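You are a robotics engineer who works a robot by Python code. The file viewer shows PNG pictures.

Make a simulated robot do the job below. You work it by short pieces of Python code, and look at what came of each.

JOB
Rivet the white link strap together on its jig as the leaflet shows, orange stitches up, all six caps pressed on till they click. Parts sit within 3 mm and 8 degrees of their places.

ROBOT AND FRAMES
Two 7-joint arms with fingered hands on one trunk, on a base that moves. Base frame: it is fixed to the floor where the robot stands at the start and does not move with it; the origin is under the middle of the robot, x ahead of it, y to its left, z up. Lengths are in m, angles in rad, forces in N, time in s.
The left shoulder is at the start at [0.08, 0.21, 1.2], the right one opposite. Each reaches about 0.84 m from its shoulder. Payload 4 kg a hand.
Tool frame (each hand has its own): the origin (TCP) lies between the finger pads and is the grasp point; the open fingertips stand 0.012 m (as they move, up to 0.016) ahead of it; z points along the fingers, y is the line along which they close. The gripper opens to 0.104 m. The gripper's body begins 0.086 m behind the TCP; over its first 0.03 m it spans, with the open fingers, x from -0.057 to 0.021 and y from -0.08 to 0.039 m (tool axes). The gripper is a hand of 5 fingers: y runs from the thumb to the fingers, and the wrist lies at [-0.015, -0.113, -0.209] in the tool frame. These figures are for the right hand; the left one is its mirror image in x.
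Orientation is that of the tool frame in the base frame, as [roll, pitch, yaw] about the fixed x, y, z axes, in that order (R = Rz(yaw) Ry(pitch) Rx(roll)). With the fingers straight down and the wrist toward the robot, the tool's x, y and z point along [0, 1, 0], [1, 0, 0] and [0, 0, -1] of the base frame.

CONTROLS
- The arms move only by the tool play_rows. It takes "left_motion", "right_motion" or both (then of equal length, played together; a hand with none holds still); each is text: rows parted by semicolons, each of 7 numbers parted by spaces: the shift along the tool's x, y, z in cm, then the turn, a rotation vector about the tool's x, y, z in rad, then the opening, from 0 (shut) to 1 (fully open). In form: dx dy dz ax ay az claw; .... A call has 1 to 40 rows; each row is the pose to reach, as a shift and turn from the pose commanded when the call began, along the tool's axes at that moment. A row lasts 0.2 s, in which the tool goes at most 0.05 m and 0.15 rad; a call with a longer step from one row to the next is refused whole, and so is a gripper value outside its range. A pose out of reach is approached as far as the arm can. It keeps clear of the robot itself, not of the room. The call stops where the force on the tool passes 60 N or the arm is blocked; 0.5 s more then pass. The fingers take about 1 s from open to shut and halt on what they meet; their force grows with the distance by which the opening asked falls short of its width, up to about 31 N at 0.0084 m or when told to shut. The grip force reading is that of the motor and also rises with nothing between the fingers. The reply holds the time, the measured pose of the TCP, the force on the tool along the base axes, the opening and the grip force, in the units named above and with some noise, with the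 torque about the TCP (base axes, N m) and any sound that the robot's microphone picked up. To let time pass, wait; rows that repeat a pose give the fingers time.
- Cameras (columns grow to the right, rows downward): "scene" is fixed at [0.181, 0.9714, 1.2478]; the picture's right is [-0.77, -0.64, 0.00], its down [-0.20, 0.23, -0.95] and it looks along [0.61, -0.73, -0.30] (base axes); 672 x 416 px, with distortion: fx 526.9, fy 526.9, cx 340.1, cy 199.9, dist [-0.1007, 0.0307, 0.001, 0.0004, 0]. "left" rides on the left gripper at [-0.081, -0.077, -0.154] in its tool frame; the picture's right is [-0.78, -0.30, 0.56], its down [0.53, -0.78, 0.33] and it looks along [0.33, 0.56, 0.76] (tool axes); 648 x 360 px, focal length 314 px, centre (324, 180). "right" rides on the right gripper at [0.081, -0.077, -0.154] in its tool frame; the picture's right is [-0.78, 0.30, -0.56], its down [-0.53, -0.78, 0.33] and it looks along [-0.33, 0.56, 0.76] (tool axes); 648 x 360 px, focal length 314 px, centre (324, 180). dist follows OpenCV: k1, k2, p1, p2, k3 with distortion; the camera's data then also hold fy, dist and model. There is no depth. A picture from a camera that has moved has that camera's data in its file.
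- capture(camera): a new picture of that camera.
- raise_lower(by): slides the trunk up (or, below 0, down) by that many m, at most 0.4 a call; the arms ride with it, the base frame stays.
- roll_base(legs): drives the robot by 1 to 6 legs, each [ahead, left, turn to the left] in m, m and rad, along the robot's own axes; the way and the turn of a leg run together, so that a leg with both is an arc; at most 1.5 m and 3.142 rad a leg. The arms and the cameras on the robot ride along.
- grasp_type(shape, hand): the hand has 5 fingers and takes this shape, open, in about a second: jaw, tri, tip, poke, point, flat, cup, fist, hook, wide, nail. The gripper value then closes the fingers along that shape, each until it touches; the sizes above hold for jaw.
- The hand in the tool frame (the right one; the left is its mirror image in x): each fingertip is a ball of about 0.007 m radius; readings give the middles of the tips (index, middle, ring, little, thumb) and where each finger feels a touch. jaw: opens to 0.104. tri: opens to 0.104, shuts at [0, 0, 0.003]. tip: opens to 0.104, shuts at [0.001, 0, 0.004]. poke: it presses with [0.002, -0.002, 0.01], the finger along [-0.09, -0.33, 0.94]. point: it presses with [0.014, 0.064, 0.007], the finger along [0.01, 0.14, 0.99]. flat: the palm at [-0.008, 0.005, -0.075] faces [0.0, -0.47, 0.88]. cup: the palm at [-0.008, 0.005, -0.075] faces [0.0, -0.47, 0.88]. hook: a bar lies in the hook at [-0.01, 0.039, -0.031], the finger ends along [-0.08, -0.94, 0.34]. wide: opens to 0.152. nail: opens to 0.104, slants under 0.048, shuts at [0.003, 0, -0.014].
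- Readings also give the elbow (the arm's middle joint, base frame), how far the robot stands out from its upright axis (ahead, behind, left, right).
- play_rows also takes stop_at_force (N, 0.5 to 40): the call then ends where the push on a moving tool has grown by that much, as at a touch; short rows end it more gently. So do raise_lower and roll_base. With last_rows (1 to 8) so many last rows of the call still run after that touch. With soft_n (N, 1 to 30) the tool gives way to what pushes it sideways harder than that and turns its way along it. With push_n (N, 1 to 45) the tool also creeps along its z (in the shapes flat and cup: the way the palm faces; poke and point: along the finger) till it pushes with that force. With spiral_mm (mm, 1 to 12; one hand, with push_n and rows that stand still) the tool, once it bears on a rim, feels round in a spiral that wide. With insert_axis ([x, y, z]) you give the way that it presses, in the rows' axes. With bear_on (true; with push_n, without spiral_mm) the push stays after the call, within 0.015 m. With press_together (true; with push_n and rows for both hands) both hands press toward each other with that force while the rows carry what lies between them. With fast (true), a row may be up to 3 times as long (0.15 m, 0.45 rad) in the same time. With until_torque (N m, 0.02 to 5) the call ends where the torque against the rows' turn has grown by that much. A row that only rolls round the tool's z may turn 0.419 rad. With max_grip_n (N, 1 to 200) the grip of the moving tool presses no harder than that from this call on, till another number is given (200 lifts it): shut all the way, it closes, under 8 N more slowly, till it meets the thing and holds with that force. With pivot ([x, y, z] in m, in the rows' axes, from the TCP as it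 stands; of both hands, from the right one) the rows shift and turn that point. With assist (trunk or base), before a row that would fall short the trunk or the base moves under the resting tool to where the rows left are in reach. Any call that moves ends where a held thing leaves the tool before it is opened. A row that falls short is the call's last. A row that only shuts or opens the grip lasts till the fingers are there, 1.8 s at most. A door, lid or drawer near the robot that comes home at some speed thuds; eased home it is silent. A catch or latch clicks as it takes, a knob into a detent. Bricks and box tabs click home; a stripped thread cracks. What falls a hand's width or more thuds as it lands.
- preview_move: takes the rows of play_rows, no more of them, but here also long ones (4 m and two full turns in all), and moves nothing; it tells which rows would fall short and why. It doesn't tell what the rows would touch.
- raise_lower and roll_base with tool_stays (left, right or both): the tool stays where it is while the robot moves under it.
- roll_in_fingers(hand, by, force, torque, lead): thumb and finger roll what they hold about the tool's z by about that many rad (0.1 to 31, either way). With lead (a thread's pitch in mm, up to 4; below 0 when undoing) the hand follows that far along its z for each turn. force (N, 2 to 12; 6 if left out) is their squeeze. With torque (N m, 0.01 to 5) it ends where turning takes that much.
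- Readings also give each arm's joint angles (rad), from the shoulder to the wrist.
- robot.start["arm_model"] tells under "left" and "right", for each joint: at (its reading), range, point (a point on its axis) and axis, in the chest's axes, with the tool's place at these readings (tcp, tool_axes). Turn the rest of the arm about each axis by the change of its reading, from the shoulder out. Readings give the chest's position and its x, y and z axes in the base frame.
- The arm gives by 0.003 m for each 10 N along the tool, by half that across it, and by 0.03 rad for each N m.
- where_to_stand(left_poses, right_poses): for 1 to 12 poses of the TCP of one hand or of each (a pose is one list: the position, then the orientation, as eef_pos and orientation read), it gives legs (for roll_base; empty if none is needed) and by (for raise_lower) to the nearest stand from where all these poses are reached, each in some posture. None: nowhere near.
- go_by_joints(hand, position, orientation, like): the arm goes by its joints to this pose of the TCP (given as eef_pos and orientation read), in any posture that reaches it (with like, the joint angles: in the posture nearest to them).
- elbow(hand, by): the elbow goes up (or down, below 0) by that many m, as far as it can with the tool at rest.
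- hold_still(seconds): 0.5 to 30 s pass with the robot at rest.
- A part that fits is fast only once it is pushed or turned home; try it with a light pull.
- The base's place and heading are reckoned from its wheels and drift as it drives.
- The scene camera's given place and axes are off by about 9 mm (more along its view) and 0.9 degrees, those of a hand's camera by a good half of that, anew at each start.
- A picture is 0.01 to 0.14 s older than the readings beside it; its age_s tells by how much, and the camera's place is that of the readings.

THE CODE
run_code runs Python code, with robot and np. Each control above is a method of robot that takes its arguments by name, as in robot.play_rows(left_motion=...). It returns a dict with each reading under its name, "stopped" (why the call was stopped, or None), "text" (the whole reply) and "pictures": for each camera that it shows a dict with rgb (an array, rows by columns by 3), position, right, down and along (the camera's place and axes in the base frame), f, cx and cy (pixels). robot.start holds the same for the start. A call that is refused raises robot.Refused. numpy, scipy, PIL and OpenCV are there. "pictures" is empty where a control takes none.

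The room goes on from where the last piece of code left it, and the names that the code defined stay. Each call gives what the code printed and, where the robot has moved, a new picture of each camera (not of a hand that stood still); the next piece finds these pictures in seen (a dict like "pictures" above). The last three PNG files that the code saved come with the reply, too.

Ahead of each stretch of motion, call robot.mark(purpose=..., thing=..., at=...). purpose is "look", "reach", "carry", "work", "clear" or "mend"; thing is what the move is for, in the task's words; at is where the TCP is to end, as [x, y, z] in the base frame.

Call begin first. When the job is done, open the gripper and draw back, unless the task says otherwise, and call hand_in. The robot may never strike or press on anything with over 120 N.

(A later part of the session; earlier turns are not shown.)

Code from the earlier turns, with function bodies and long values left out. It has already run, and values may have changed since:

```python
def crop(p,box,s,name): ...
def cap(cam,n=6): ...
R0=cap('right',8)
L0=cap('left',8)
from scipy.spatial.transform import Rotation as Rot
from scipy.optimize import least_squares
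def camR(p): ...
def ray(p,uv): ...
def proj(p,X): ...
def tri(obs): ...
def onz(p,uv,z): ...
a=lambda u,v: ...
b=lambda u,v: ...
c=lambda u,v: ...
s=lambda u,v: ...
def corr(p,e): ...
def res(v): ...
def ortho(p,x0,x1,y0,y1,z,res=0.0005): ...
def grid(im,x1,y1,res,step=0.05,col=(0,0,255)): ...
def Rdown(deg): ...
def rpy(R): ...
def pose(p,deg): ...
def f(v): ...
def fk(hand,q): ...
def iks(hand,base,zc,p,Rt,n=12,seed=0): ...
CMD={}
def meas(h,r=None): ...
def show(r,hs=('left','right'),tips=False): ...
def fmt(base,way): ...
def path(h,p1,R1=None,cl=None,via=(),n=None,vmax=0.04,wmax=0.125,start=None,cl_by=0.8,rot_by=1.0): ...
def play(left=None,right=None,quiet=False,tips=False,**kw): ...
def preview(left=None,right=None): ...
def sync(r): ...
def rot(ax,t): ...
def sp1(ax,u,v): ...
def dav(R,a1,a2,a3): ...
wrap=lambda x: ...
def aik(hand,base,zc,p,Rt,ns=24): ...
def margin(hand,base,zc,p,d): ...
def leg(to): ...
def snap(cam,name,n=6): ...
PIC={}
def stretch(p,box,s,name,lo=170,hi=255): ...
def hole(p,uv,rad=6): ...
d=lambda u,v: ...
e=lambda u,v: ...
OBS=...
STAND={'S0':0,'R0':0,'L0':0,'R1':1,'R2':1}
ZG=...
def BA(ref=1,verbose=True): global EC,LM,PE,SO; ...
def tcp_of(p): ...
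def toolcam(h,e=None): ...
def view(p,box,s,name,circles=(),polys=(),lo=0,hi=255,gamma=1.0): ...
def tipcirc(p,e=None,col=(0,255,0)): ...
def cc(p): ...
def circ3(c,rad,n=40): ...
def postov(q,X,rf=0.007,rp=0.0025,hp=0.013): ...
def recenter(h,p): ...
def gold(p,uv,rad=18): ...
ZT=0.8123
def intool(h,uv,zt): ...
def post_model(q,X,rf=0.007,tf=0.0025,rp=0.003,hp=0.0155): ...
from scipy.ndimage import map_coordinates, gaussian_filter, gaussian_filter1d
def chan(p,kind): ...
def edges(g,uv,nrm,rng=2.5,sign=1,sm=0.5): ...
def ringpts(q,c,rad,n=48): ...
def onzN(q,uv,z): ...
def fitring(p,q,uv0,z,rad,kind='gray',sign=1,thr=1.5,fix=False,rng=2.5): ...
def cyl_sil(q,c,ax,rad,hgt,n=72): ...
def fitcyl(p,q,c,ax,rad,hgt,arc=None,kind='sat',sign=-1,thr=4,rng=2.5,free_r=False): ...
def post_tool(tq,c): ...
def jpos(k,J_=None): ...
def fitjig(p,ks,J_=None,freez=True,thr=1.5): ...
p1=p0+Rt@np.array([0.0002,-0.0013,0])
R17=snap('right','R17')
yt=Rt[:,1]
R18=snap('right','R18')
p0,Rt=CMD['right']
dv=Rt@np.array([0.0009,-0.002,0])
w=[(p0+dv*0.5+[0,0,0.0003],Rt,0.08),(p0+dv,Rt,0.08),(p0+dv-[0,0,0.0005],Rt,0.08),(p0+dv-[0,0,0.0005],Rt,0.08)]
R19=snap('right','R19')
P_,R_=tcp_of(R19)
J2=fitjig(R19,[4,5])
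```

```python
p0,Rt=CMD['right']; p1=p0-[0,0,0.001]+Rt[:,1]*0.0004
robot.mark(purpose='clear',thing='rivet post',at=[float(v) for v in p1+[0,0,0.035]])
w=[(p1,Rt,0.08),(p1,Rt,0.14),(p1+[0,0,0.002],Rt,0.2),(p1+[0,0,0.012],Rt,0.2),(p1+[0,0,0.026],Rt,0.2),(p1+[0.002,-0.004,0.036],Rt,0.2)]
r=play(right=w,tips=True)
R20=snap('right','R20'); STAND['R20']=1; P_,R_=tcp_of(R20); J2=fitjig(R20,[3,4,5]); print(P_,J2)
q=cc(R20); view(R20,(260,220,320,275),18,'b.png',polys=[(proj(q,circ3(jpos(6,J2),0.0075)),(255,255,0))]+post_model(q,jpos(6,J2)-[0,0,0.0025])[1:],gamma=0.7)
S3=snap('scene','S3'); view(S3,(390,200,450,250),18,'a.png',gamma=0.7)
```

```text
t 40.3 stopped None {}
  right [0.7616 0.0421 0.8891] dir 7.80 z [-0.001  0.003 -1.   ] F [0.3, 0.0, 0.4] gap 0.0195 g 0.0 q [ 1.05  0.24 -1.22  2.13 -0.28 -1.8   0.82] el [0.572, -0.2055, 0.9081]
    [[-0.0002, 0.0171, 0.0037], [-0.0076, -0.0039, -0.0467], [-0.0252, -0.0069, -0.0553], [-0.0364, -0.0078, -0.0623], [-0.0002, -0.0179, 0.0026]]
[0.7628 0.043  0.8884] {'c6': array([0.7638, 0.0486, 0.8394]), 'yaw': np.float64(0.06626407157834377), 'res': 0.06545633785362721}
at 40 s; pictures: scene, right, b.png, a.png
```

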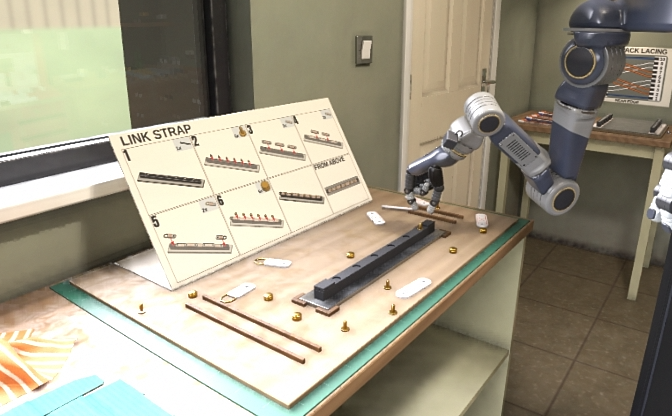

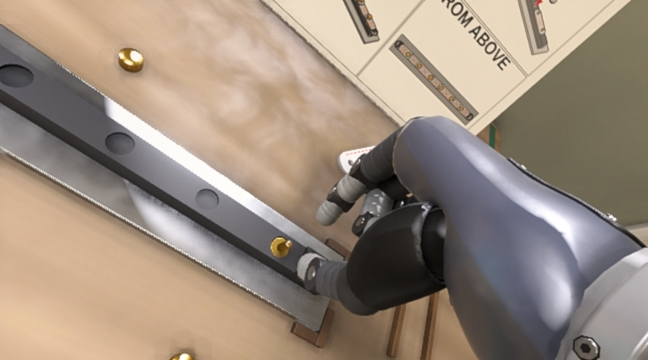

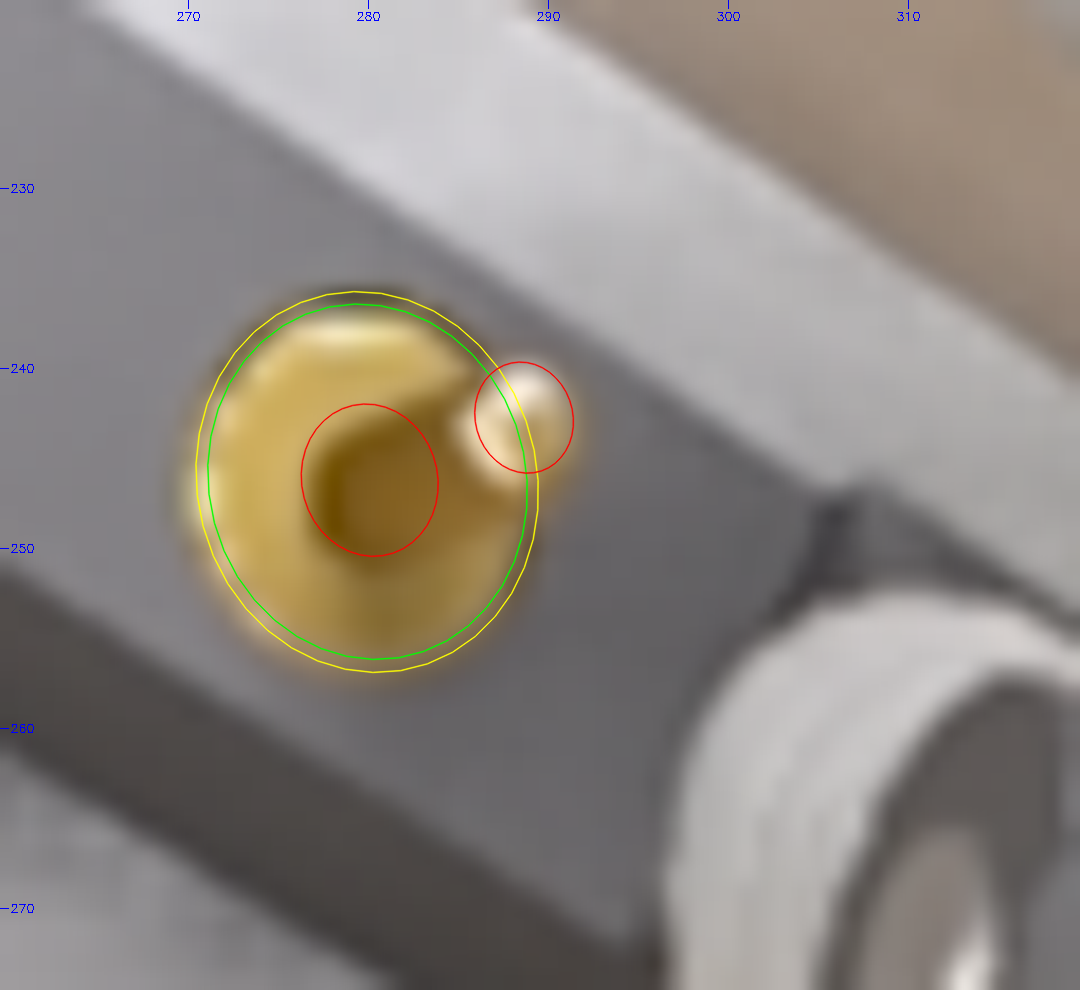

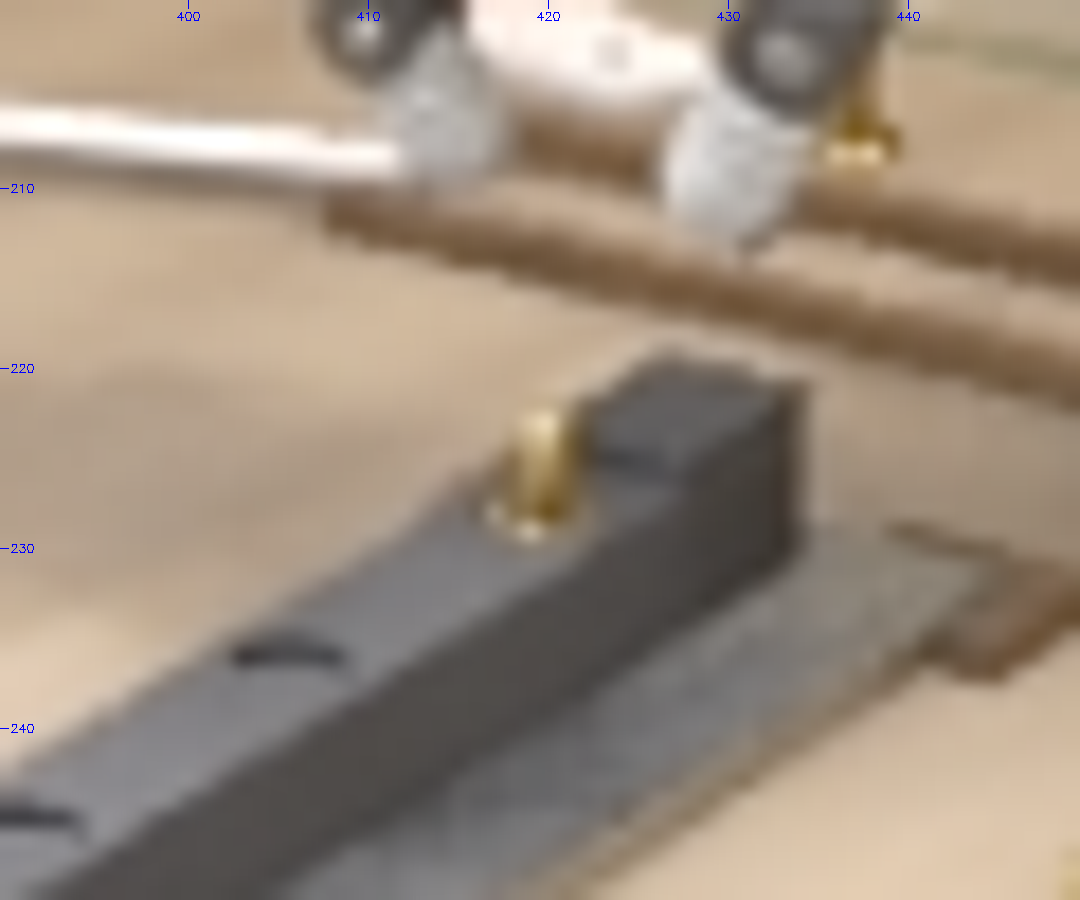

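```python
robot.mark(purpose='reach',thing='rivet post (right, by the rails)',at=[0.84,-0.162,0.826])
lg=leg((0.292,0.11,np.radians(4))); print(lg)
r=sync(robot.roll_base(legs=[lg])); show(r); print(r['robot x, y, heading'],r['chest position'])
R21=snap('right','R21'); L1=snap('left','L1'); STAND['R21']=2; STAND['L1']=2
crop(R21,(0,0,648,360),2.2,'a.png'); crop(L1,(0,0,648,360),2.2,'b.png')
```

```text
[0.09820907598611156, 0.19986879360938453, -0.8051868299202267]
t 42.9 stopped None {}
  left [0.6584 0.5825 1.1246] dir 3.51 z [-0.004 -0.001 -1.   ] F [-0.3, 0.5, 0.1] gap 0.1037 g 0.0 q [ 1.3   1.16 -0.47  1.79  1.14 -2.01 -0.02] el [0.4095, 0.5921, 1.0662]
  right [ 0.7206 -0.1194  0.8883] dir -38.49 z [ 0.001  0.006 -1.   ] F [0.8, 0.1, 0.7] gap 0.0195 g 0.0 q [ 1.05  0.24 -1.22  2.13 -0.28 -1.8   0.82] el [0.4102, -0.1511, 0.9056]
[0.2945, 0.1145, 0.065] [0.2971, 0.1157, 1.2001]
at 43 s; pictures: scene, right, left, a.png, b.png
```

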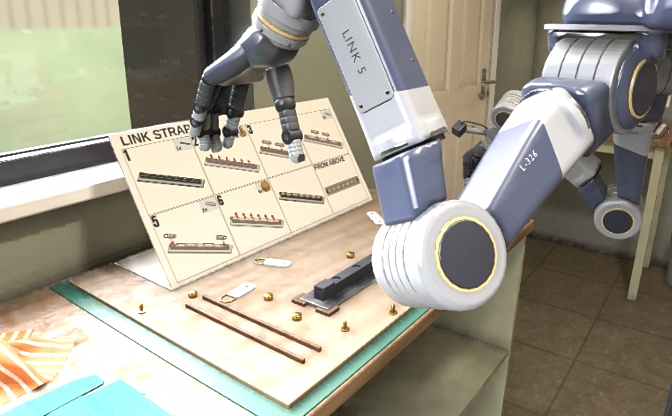

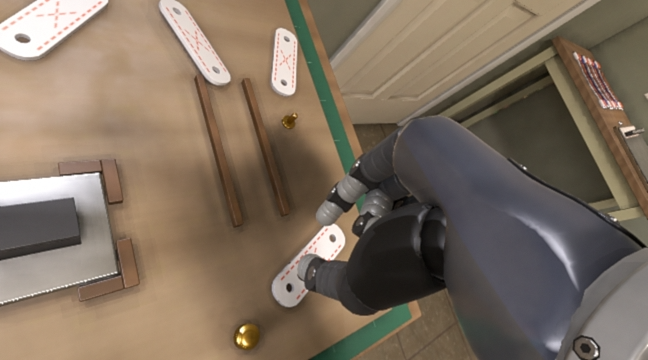

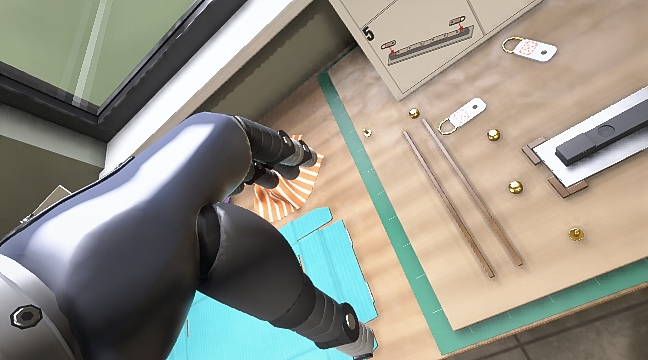

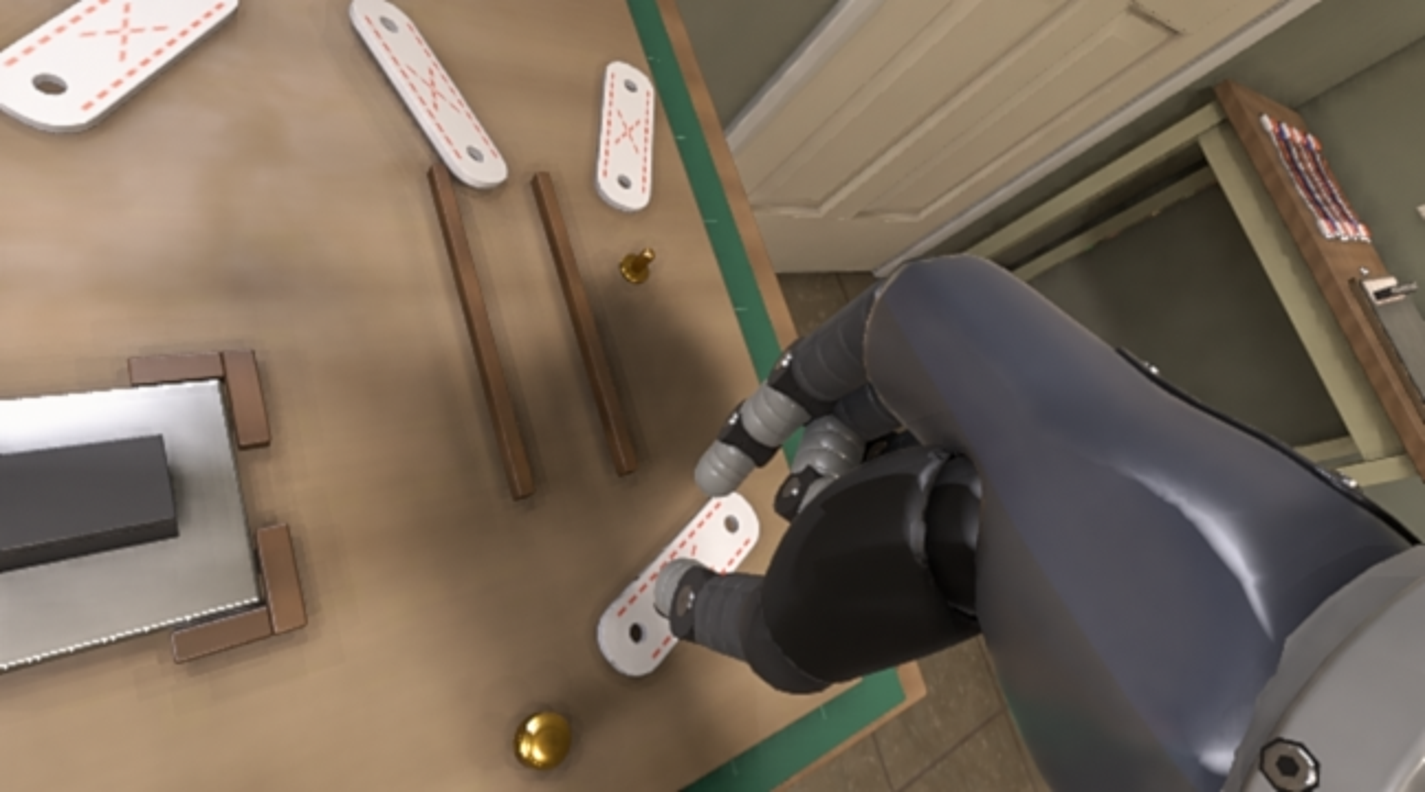

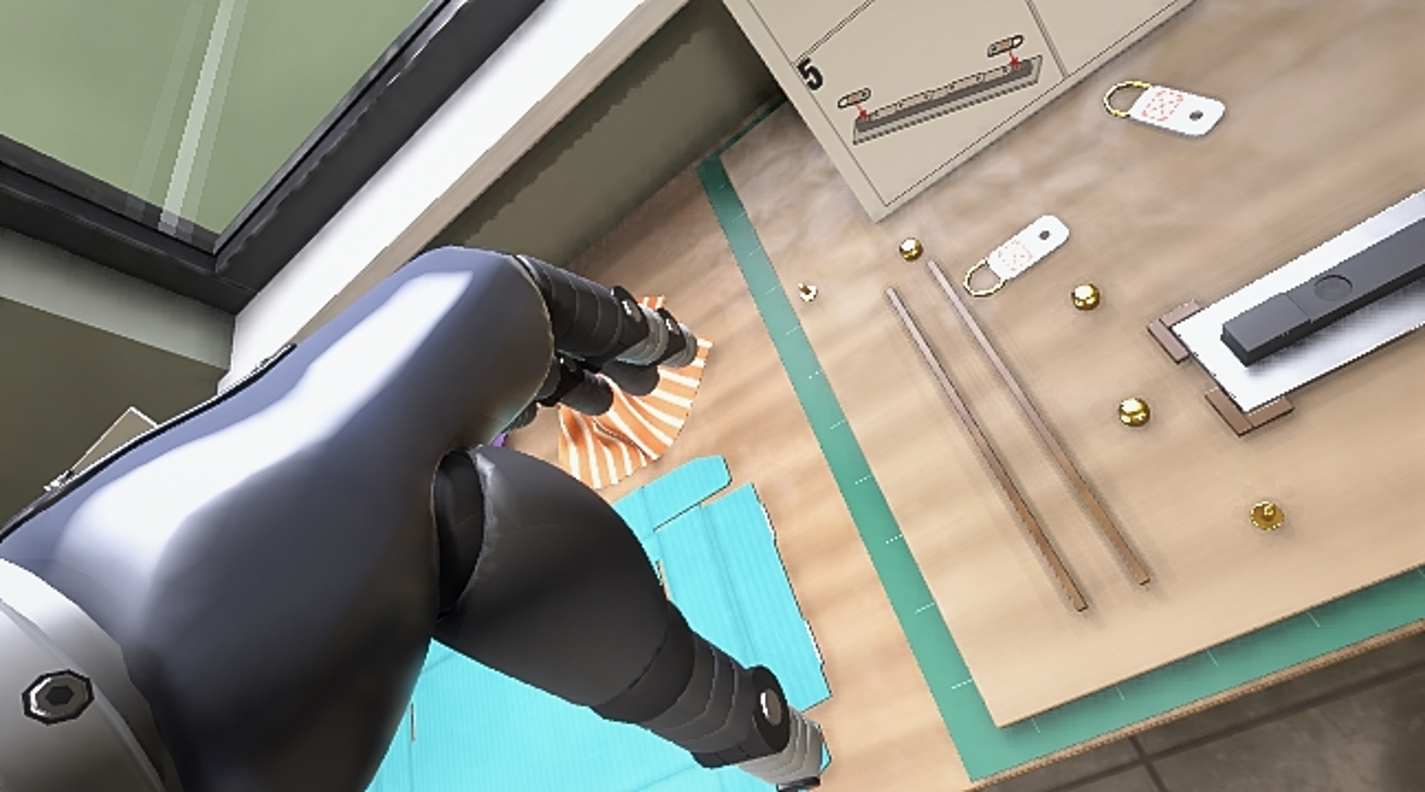

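```python
for k,uv,rd in (('l2h1',e(49,84),12),('l4h1',e(475,154),6),('l4h2',e(388,23),6),('l5h1',e(624,181),5),('l5h2',e(630,85),5),('l3h1',e(636,633),6),('l3h2',e(731,523),6)): OBS.append(('R21',k,hole(R21,uv,rd),0.3))
OBS+=[('R21','capR2',np.array(e(543,740)),0.8)]
for k,uv in (('T1h',e(1195,116)),('T2h',e(1045,235))): OBS.append(('L1',k,hole(L1,uv,5),0.3))
for k,uv in (('capL1',e(1134,411)),('capL2',e(1085,296)),('capL3',e(909,249)),('postC',e(1267,515)),('postD',e(808,294)),('leafL',e(877,221))): OBS.append(('L1',k,np.array(uv),0.8))
o=fitring(L1,cc(L1),e(1333,287),0.839,0.0075); print(o); OBS.append(('L1','j1',proj(cc(L1),o[0])[0],0.3))
for nm,ks in (('R15',[3,4,5,6]),('R20',[3,4,5])):
    p=PIC[nm]
    for k in ks:
        o=fitring(p,cc(p),proj(cc(p),jpos(k))[0],0.8393,0.0075,rng=4); OBS.append((nm,'j%d'%k,proj(cc(p),o[0])[0],0.2))
OBS+=[('R15','capM',np.array(e(307,136)),1.0),('R20','capM',np.array((130.2,59.6)),1.0)]
import inspect
EC1=dict(EC)
def BA2(ref=2):
    global LM,SO,PE,ECn
    keys=sorted({o[1] for o in OBS}); pics=sorted({o[0] for o in OBS}); stands=sorted({STAND[n] for n in pics if PIC[n]['cam']!='scene'}-{ref})
    X0=[onz(*[(PIC[o[0]],o[2]) for o in OBS if o[1]==k][-1],0.839 if k[0]=='j' else 0.815) for k in keys]
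    ci={'scene':0,'right':1,'left':2}; nP=len(pics); nS=len(stands)
    grp=[[i for i,k in enumerate(keys) if g(k)] for g in ZG.values()]; byp={n:[o for o in OBS if o[0]==n] for n in pics}
    pairs=[(keys.index(a_),keys.index(b_)) for a_,b_ in [('l%dh1'%i,'l%dh2'%i) for i in range(1,6)]+[('j%d'%i,'j%d'%(i+1)) for i in range(1,6)] if a_ in keys and b_ in keys]
    def unpack(v): return v[:18].reshape(3,6),v[18:18+6*nP].reshape(-1,6),v[18+6*nP:18+6*nP+3*nS].reshape(-1,3),v[18+6*nP+3*nS:].reshape(-1,3)
    def camof(n,E,Pe,Sd):
        p=PIC[n]; q=corr(p,E[ci[p['cam']]]+(Pe[pics.index(n)] if p['cam']!='scene' else 0))
        if p['cam']!='scene' and STAND[n]!=ref:
            sd=Sd[stands.index(STAND[n])]; Rz=rot(np.array([0,0,1.]),sd[2]); c0=np.array([0.3,0,0]); q['position']=Rz@(q['position']-c0)+c0+[sd[0],sd[1],0]
            for kk in ('right','down','along'): q[kk]=Rz@q[kk]
        return q
    def res(v,rep=False):
        E,Pe,Sd,X=unpack(v); r=[]
        for n in pics:
            q=camof(n,E,Pe,Sd); o=byp[n]; er=proj(q,X[[keys.index(t[1]) for t in o]])-np.array([t[2] for t in o]); r+=list((er/np.array([t[3] for t in o])[:,None]).ravel())
            if rep:
                bad=[(t[1],e_.round(1).tolist()) for t,e_ in zip(o,er) if np.abs(e_).max()>2.5*t[3]]
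                if bad: print(n,bad)
        r+=list(E[0,:3]/0.007)+list(E[0,3:]/0.01)
        for i in (1,2): r+=list(E[i,:3]/0.003)+list(E[i,3:]/0.006)
        r+=list((Pe[:,:3]/0.0007).ravel())+list((Pe[:,3:]/0.0012).ravel())+list((Sd/[0.006,0.006,0.008]).ravel())
        for g in grp:
            if g: r+=list((X[g,2]-X[g,2].mean())/0.0003)
        r+=[(np.linalg.norm(X[i]-X[j])-0.06)/0.0001 for i,j in pairs]+[(X[keys.index('postC'),2]-0.8135)/0.001]
        for h,pt,uv,sg in TIPOBS: r+=list((proj(toolcam(h,E[ci[h]]),pt)[0]-uv)/sg)
        r+=list((X[:,2]-0.82)/0.1)
        return np.array(r)
    so=least_squares(res,np.r_[np.zeros(18+6*nP+3*nS),np.ravel(X0)],x_scale=0.001,loss='soft_l1',f_scale=2)
    E,Pe,Sd,X=unpack(so.x); ECn={k:E[i] for k,i in ci.items()}; LM=dict(zip(keys,X)); SO=dict(zip(stands,Sd)); PE={n:camof(n,E,Pe,Sd) for n in pics}
    sE=unpack(np.sqrt(np.diag(np.linalg.pinv(so.jac.T@so.jac))))[0]
    res(so.x,True); print('cost',so.cost,len(so.fun)-len(so.x)); print(E*1000,'\n',sE[1:]*1000,SO); print({k:x.round(4).tolist() for k,x in LM.items()})
TIPOBS=[]
pt=np.array([0.0004,0.0212,0.0043]); TIPOBS.append(('right',pt,proj(toolcam('right'),pt)[0],0.7))
# left against mirrored right hand, both open in jaw
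Rm=dict(R0); Rm['rgb']=R0['rgb'][:,::-1]
view(Rm,(230,110,420,360),4,'a.png',gamma=0.6); view(L0,(230,110,420,360),4,'b.png',gamma=0.6,circles=tipcirc(L0))
BA2()
```

```text
(array([0.7431, 0.3459, 0.839 ]), np.float64(0.007676690302100776), 46, 0.12489497991716039)
cost 25.41813774174436 176
[[-15.8447 -10.2166   8.8318  -6.474   -8.2646   1.3494]
 [ -0.1603   0.2127  -1.4772   0.9984   5.0998  10.5539]
 [ -0.1048   1.8043   0.3332 -10.7133   2.4774  -7.0064]] 
 [[0.6043 0.6378 1.2561 2.2127 2.1771 2.1447]
 [2.0136 2.2138 1.6891 4.0846 3.1615 3.7142]] {0: array([ 0.0021,  0.0003, -0.0042]), 1: array([ 0.0003,  0.0025, -0.0101])}
{'T1h': [0.8967, 0.3257, 0.8167], 'T2h': [0.8753, 0.4384, 0.8167], 'capL1': [0.7358, 0.4543, 0.8165], 'capL2': [0.8192, 0.44, 0.8165], 'capL3': [0.9266, 0.5208, 0.8165], 'capM': [0.8226, 0.2123, 0.8165], 'capR1': [0.6743, 0.0566, 0.8165], 'capR2': [0.6759, -0.0875, 0.8165], 'j1': [0.7438, 0.3458, 0.8399], 'j2': [0.7486, 0.2859, 0.8399], 'j3': [0.7526, 0.2261, 0.8398], 'j4': [0.7561, 0.1662, 0.84], 'j5': [0.7596, 0.1063, 0.8399], 'j6': [0.7632, 0.0464, 0.84], 'l1h1': [0.6499, 0.2766, 0.8146], 'l1h2': [0.6467, 0.2167, 0.8146], 'l2h1': [0.8936, 0.016, 0.8146], 'l2h2': [0.942, -0.0195, 0.8146], 'l3h1': [0.6973, -0.1283, 0.8145], 'l3h2': [0.726, -0.181, 0.8147], 'l4h1': [0.8867, -0.1047, 0.8192], 'l4h2': [0.942, -0.0816, 0.8186], 'l5h1': [0.8863, -0.174, 0.8146], 'l5h2': [0.9432, -0.1929, 0.8145], 'leafL': [0.9698, 0.533, 0.8132], 'leafR': [1.0081, -0.1043, 0.8101], 'postA': [0.6865, 0.2742, 0.8133], 'postB': [0.6285, 0.3398, 0.8133], 'postC': [0.6563, 0.4292, 0.8133], 'postD': [0.9451, 0.6096, 0.8133], 'postF': [1.1552, -0.1615, 0.8133]}
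at 43 s; pictures: a.png, b.png
```

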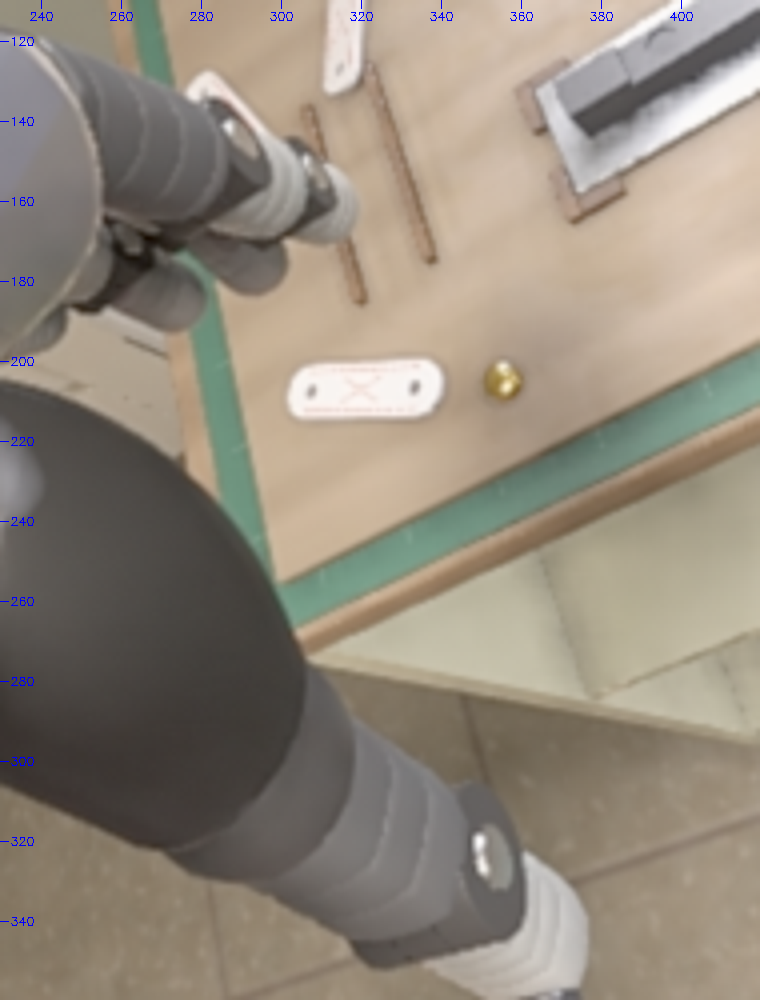

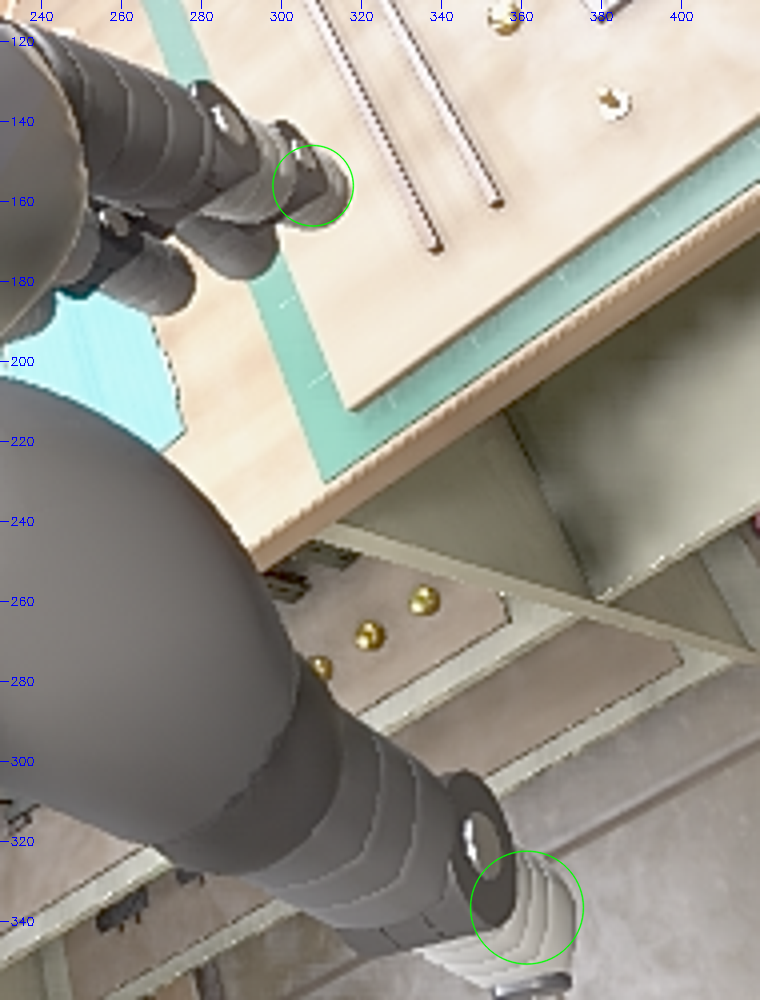

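```python
for ptR,dl in (([0.0062,0.0579,0.0031],(-2.7,-4.0)),([-0.0003,-0.0591,0.002],(-2.7,-3.0))):
    u=proj(toolcam('right',ECn['right']),np.array(ptR))[0]; TIPOBS.append(('left',np.array(ptR)*[-1,1,1],np.array([647-u[0]+dl[0],u[1]+dl[1]]),0.7))
BA2(); EC=dict(ECn)
JIG={'c6':LM['j6'].copy(),'yaw':np.arctan2(LM['j6'][0]-LM['j1'][0],LM['j1'][1]-LM['j6'][1])}; JIG['c6'][2]=0.8396; print(JIG)
def fuse(h,p,al=0.4):
    Pa,Ra=tcp_of(p); Pb,Rb=meas(h); P0,R0_=CMD[h]
    dr=(Rot.from_matrix(R0_.T@Ra).as_rotvec()+Rot.from_matrix(R0_.T@Rb).as_rotvec())/2
    CMD[h]=(P0+al*((Pa+Pb)/2-P0),R0_@Rot.from_rotvec(al*dr).as_matrix())
CNT={'right':21,'left':1}
def look(h,n=5,al=0.4):
    CNT[h]+=1; nm=h[0].upper()+str(CNT[h]); p=snap(h,nm,n); STAND[nm]=2; fuse(h,p,al); p['cmd']=CMD[h]; return p
def cq(p):
    """camera placed by the filtered tool pose rather than by one noisy reading"""
    P_,R_=p['cmd']; t=toolcam(p['cam']); q=dict(p); q['position']=P_+R_@t['position']
    for k in ('right','down','along'): q[k]=R_@t[k]
    return q
cc0=cc
def cc(p): return cq(p) if 'cmd' in p else corr(p,EC[p['cam']])
fuse('right',R21,0.5); fuse('left',L1,0.5)
XE=onz(cc(R21),e(634,268),ZT+0.0012); XE[2]=ZT; print(XE)
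Rt=Rdown(10); hv=XE+[0,0,0.045]-Rt[:,0]*0.001
w=path('right',hv,Rt,0.18,via=[hv+[-0.02,0.005,0.035]])
r=play(right=w)
p=look('right'); q=cc(p); uv=proj(q,XE)[0]
o=fitcyl(p,q,XE,[0,0,1],0.007,0.0025,arc=(70,300),rng=5); print(o[:4])
view(p,(uv[0]-25,uv[1]-25,uv[0]+35,uv[1]+25),16,'a.png',polys=post_model(q,o[0]),gamma=0.6)
```

```text
cost 26.175323494983367 180
[[-16.3109 -10.5431   9.6781  -6.8073  -7.7279   1.5291]
 [ -0.1427   0.1553  -0.9675   0.6308   5.4179  10.8775]
 [  1.413    0.1795   0.6097 -11.6692   0.8867  -6.1947]] 
 [[0.6053 0.6251 1.1023 2.0979 2.1366 1.8985]
 [0.5876 0.9547 0.8657 3.6663 2.6229 2.3632]] {0: array([ 0.0021,  0.0005, -0.0044]), 1: array([ 0.0002,  0.0022, -0.0104])}
{'T1h': [0.8974, 0.3251, 0.8161], 'T2h': [0.876, 0.4377, 0.8161], 'capL1': [0.7365, 0.4536, 0.8162], 'capL2': [0.8198, 0.4393, 0.8162], 'capL3': [0.9273, 0.5201, 0.8162], 'capM': [0.823, 0.2117, 0.8162], 'capR1': [0.6747, 0.0561, 0.8162], 'capR2': [0.6761, -0.0879, 0.8162], 'j1': [0.7445, 0.3452, 0.8396], 'j2': [0.749, 0.2853, 0.8396], 'j3': [0.753, 0.2255, 0.8395], 'j4': [0.7564, 0.1656, 0.8397], 'j5': [0.7599, 0.1057, 0.8396], 'j6': [0.7634, 0.0457, 0.8397], 'l1h1': [0.6503, 0.2761, 0.8143], 'l1h2': [0.6471, 0.2162, 0.8144], 'l2h1': [0.8938, 0.0154, 0.8143], 'l2h2': [0.9422, -0.0201, 0.8144], 'l3h1': [0.6974, -0.1288, 0.8142], 'l3h2': [0.7261, -0.1815, 0.8145], 'l4h1': [0.8868, -0.1053, 0.819], 'l4h2': [0.9422, -0.0822, 0.8183], 'l5h1': [0.8864, -0.1746, 0.8143], 'l5h2': [0.9433, -0.1934, 0.8143], 'leafL': [0.9705, 0.5323, 0.8128], 'leafR': [1.0082, -0.1049, 0.8099], 'postA': [0.6869, 0.2737, 0.8132], 'postB': [0.629, 0.3393, 0.8132], 'postC': [0.6569, 0.4285, 0.8132], 'postD': [0.9457, 0.6088, 0.8132], 'postF': [1.1551, -0.1622, 0.8132]}
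{'c6': array([0.7634, 0.0457, 0.8396]), 'yaw': np.float64(0.06311451541999785)}
[ 0.8432 -0.1677  0.8123]
t 45.4 stopped None {}
  right [ 0.845  -0.1695  0.8584] dir 9.98 z [-0.002 -0.001 -1.   ] F [-0.3, 0.0, -0.8] gap 0.0184 g 0.1 q [ 1.11  0.63 -1.04  1.61  0.61 -1.26 -0.07] el [0.46, -0.243, 0.9526]
(array([ 0.8405, -0.1679,  0.8123]), 0.007, 38, 0.2601211653454385)
at 45 s; pictures: scene, right, a.png
```

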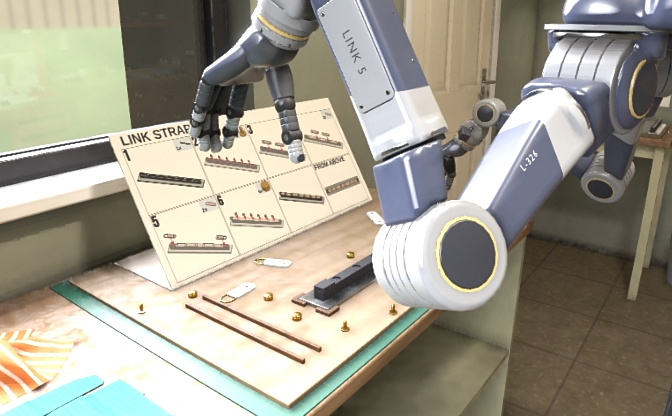

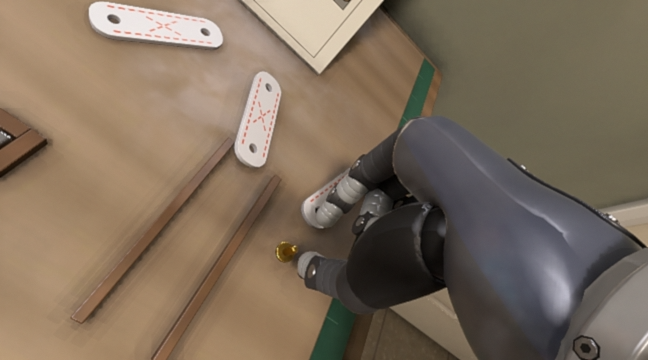

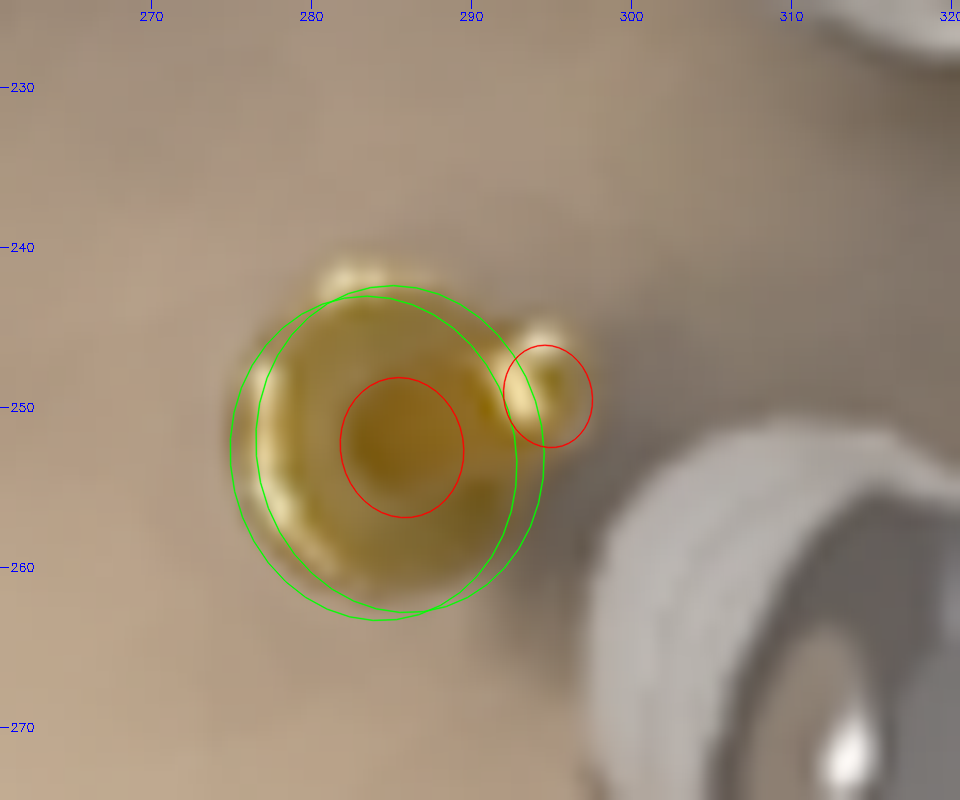

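```python
def nudge(q,X,duv):
    return onz(q,proj(q,X)[0]+np.array(duv),X[2])
def edge_bg(p,uv,N,rng=2.5):
    """first clear departure from the background colour, coming from outside"""
    im=np.asarray(p['rgb'],float); t=np.arange(rng+1.5,-rng-1.5,-0.1); P_=uv[:,None,:]+t[None,:,None]*N[:,None,:]
    C=np.stack([map_coordinates(im[...,k],[P_[...,1],P_[...,0]],order=3,mode='nearest') for k in range(3)],-1)
    G=gaussian_filter1d(C,4,axis=1,order=1)*10; Y=G@[0.3,0.59,0.11]; m=np.sqrt(Y**2+0.25*((G-Y[...,None])**2).sum(-1))
    out=[];st=[]
    for i in range(len(uv)):
        mi=m[i,10:-10]; pk=[k for k in range(1,len(mi)-1) if mi[k]>=mi[k-1] and mi[k]>mi[k+1] and mi[k]>0.4*mi.max()]
        out.append(uv[i]+(t[10+pk[0]] if pk else 0)*N[i]); st.append(mi[pk[0]] if pk else 0)
    return np.array(out),np.array(st)
def fitcyl2(p,q,c,ax,rad,hgt,arc,thr=5,free_r=False):
    c=np.array(c,float)
    for it in range(3):
        uv,N,an=cyl_sil(q,c,ax,rad,hgt); E_,st=edge_bg(p,uv,N,2.2 if it==0 else 1.5); m=(st>thr)&(((an-arc[0])%360)<=((arc[1]-arc[0])%360))
        def f(v):
            u2,_,_=cyl_sil(q,c+[v[0]*1e-3,v[1]*1e-3,0],ax,rad+(v[2]*1e-3 if free_r else 0),hgt); return ((E_-u2)*N).sum(1)[m]
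        so=least_squares(f,[0,0,0],loss='cauchy',f_scale=0.3); c=c+[so.x[0]*1e-3,so.x[1]*1e-3,0]
        if free_r: rad+=so.x[2]*1e-3
    return c,rad,int(m.sum()),float(np.median(np.abs(so.fun))),E_[m]
o2=fitcyl2(p,q,o[0],[0,0,1],0.007,0.0025,(60,300),free_r=True); print(o2[:4],nudge(q,o[0],(0.1,-0.9)))
XE=o2[0]
PADX={'right':0.001,'left':-0.001}
def down_to_post(h,X,cl=0.16):
    P0,Rt=CMD[h]; t=X+[0,0,0.0138]-Rt[:,0]*PADX[h]
    play(**{h:path(h,t,None,cl,via=[[t[0],t[1],P0[2]-0.008]],n=4)})
    p=look(h); q=cc(p); o=fitcyl2(p,q,X,[0,0,1],0.007,0.0025,(130,290) if h=='right' else (250,50)); P0,Rt=CMD[h]
    print('post in tool',Rt.T@(o[0]-P0),o[2:4]); uv=proj(q,X)[0]
    view(p,(uv[0]-30,uv[1]-30,uv[0]+30,uv[1]+25),16,'a.png',polys=post_model(q,o[0]),gamma=0.6); return p,o[0]
p,XE2=down_to_post('right',XE)
```

```text
(array([ 0.8411, -0.1674,  0.8123]), np.float64(0.007093014862202908), 48, 0.20573149103017066) [ 0.8411 -0.1677  0.8123]
t 46.5 stopped None {}
  right [ 0.8431 -0.1678  0.8252] dir 9.87 z [-0.002 -0.001 -1.   ] F [0.8, -0.5, -0.5] gap 0.0163 g 0.0 q [ 1.13  0.58 -1.09  1.57  0.58 -1.18 -0.09] el [0.4484, -0.2349, 0.9428]
post in tool [-0.0015 -0.0005  0.0135] (31, 0.19760420248108249)
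at 47 s; pictures: scene, right, a.png
```

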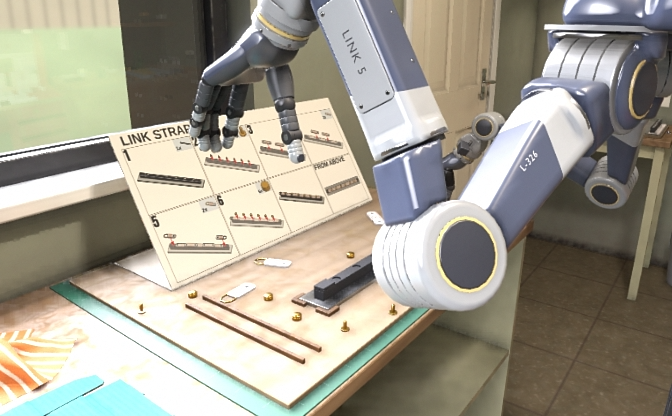

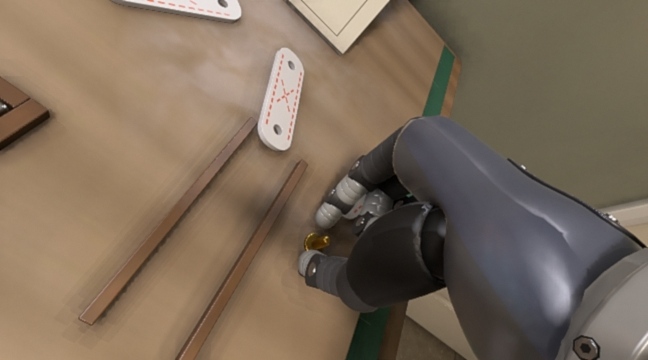

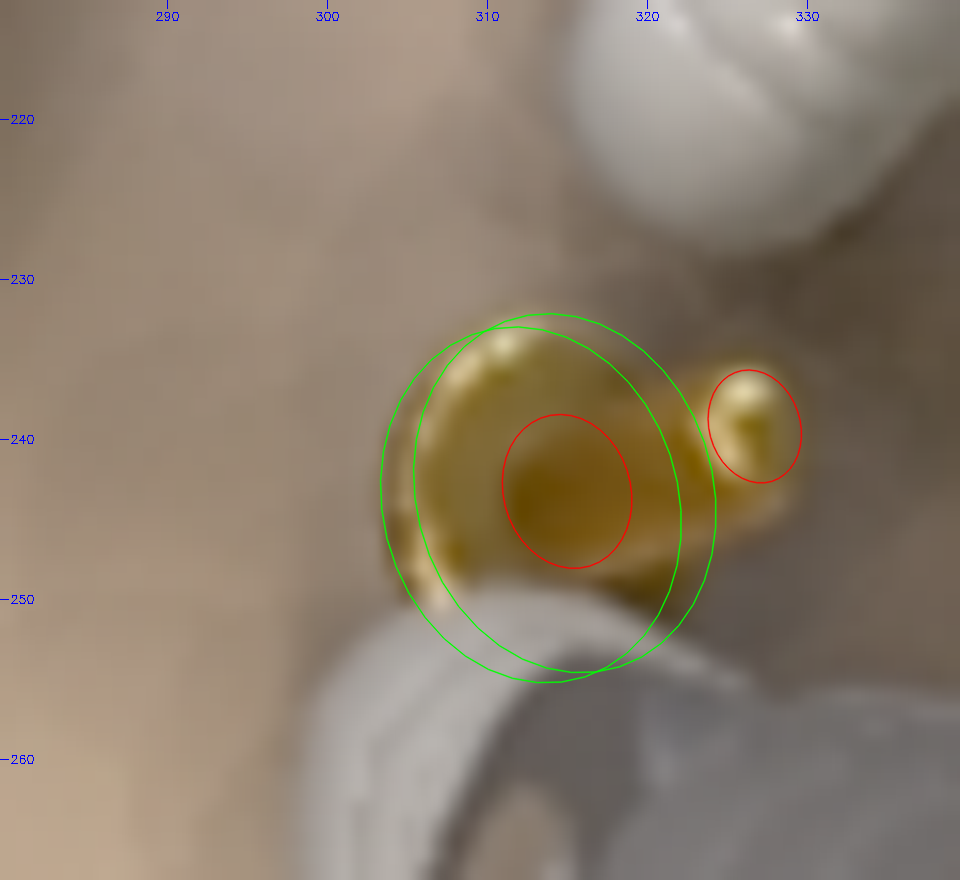

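```python
P0,Rt=CMD['right']; t=P0+Rt@np.array([-0.0021,-0.0006,-0.0005])
r=play(right=[(t,Rt,0.16),(t,Rt,0.16),(t,Rt,0.085),(t,Rt,0.085)],tips=True,max_grip_n=4)
p=look('right'); view(p,(290,210,345,265),16,'a.png',gamma=0.6)
P0,Rt=CMD['right']
r=play(right=[(P0,Rt,0.05),(P0,Rt,0.05)],tips=True)
p=look('right'); view(p,(290,210,345,265),16,'b.png',gamma=0.6)
```

```text
t 48.5 stopped None {'right_touch': [[-0.0001, 0.0034, 0.003], None, None, None, [0.0002, -0.0019, 0.0019]]}
  right [ 0.8432 -0.1691  0.8269] dir 9.87 z [-0.    -0.001 -1.   ] F [-0.4, -0.4, 0.5] gap 0.01 g 4.1 q [ 1.14  0.58 -1.09  1.57  0.59 -1.18 -0.1 ] el [0.446, -0.2371, 0.9453]
    [[0.0009, 0.0101, 0.0033], [-0.0084, -0.0031, -0.0551], [-0.0254, -0.0058, -0.062], [-0.036, -0.0066, -0.0685], [-0.0004, -0.0095, 0.0013]]
t 49.2 stopped None {'right_touch': [[0.0012, 0.0043, 0.0034], None, None, None, [0.0006, -0.0011, 0.0014]]}
  right [ 0.8431 -0.1692  0.8269] dir 9.87 z [-0.002 -0.001 -1.   ] F [-0.7, 0.0, 0.6] gap 0.0106 g 4.3 q [ 1.14  0.58 -1.09  1.57  0.59 -1.18 -0.1 ] el [0.446, -0.2371, 0.9453]
    [[0.0009, 0.0101, 0.0033], [-0.0084, -0.0031, -0.0551], [-0.0252, -0.0052, -0.0617], [-0.036, -0.0066, -0.0685], [-0.0004, -0.0095, 0.0013]]
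at 49 s; pictures: scene, right, a.png, b.png
```

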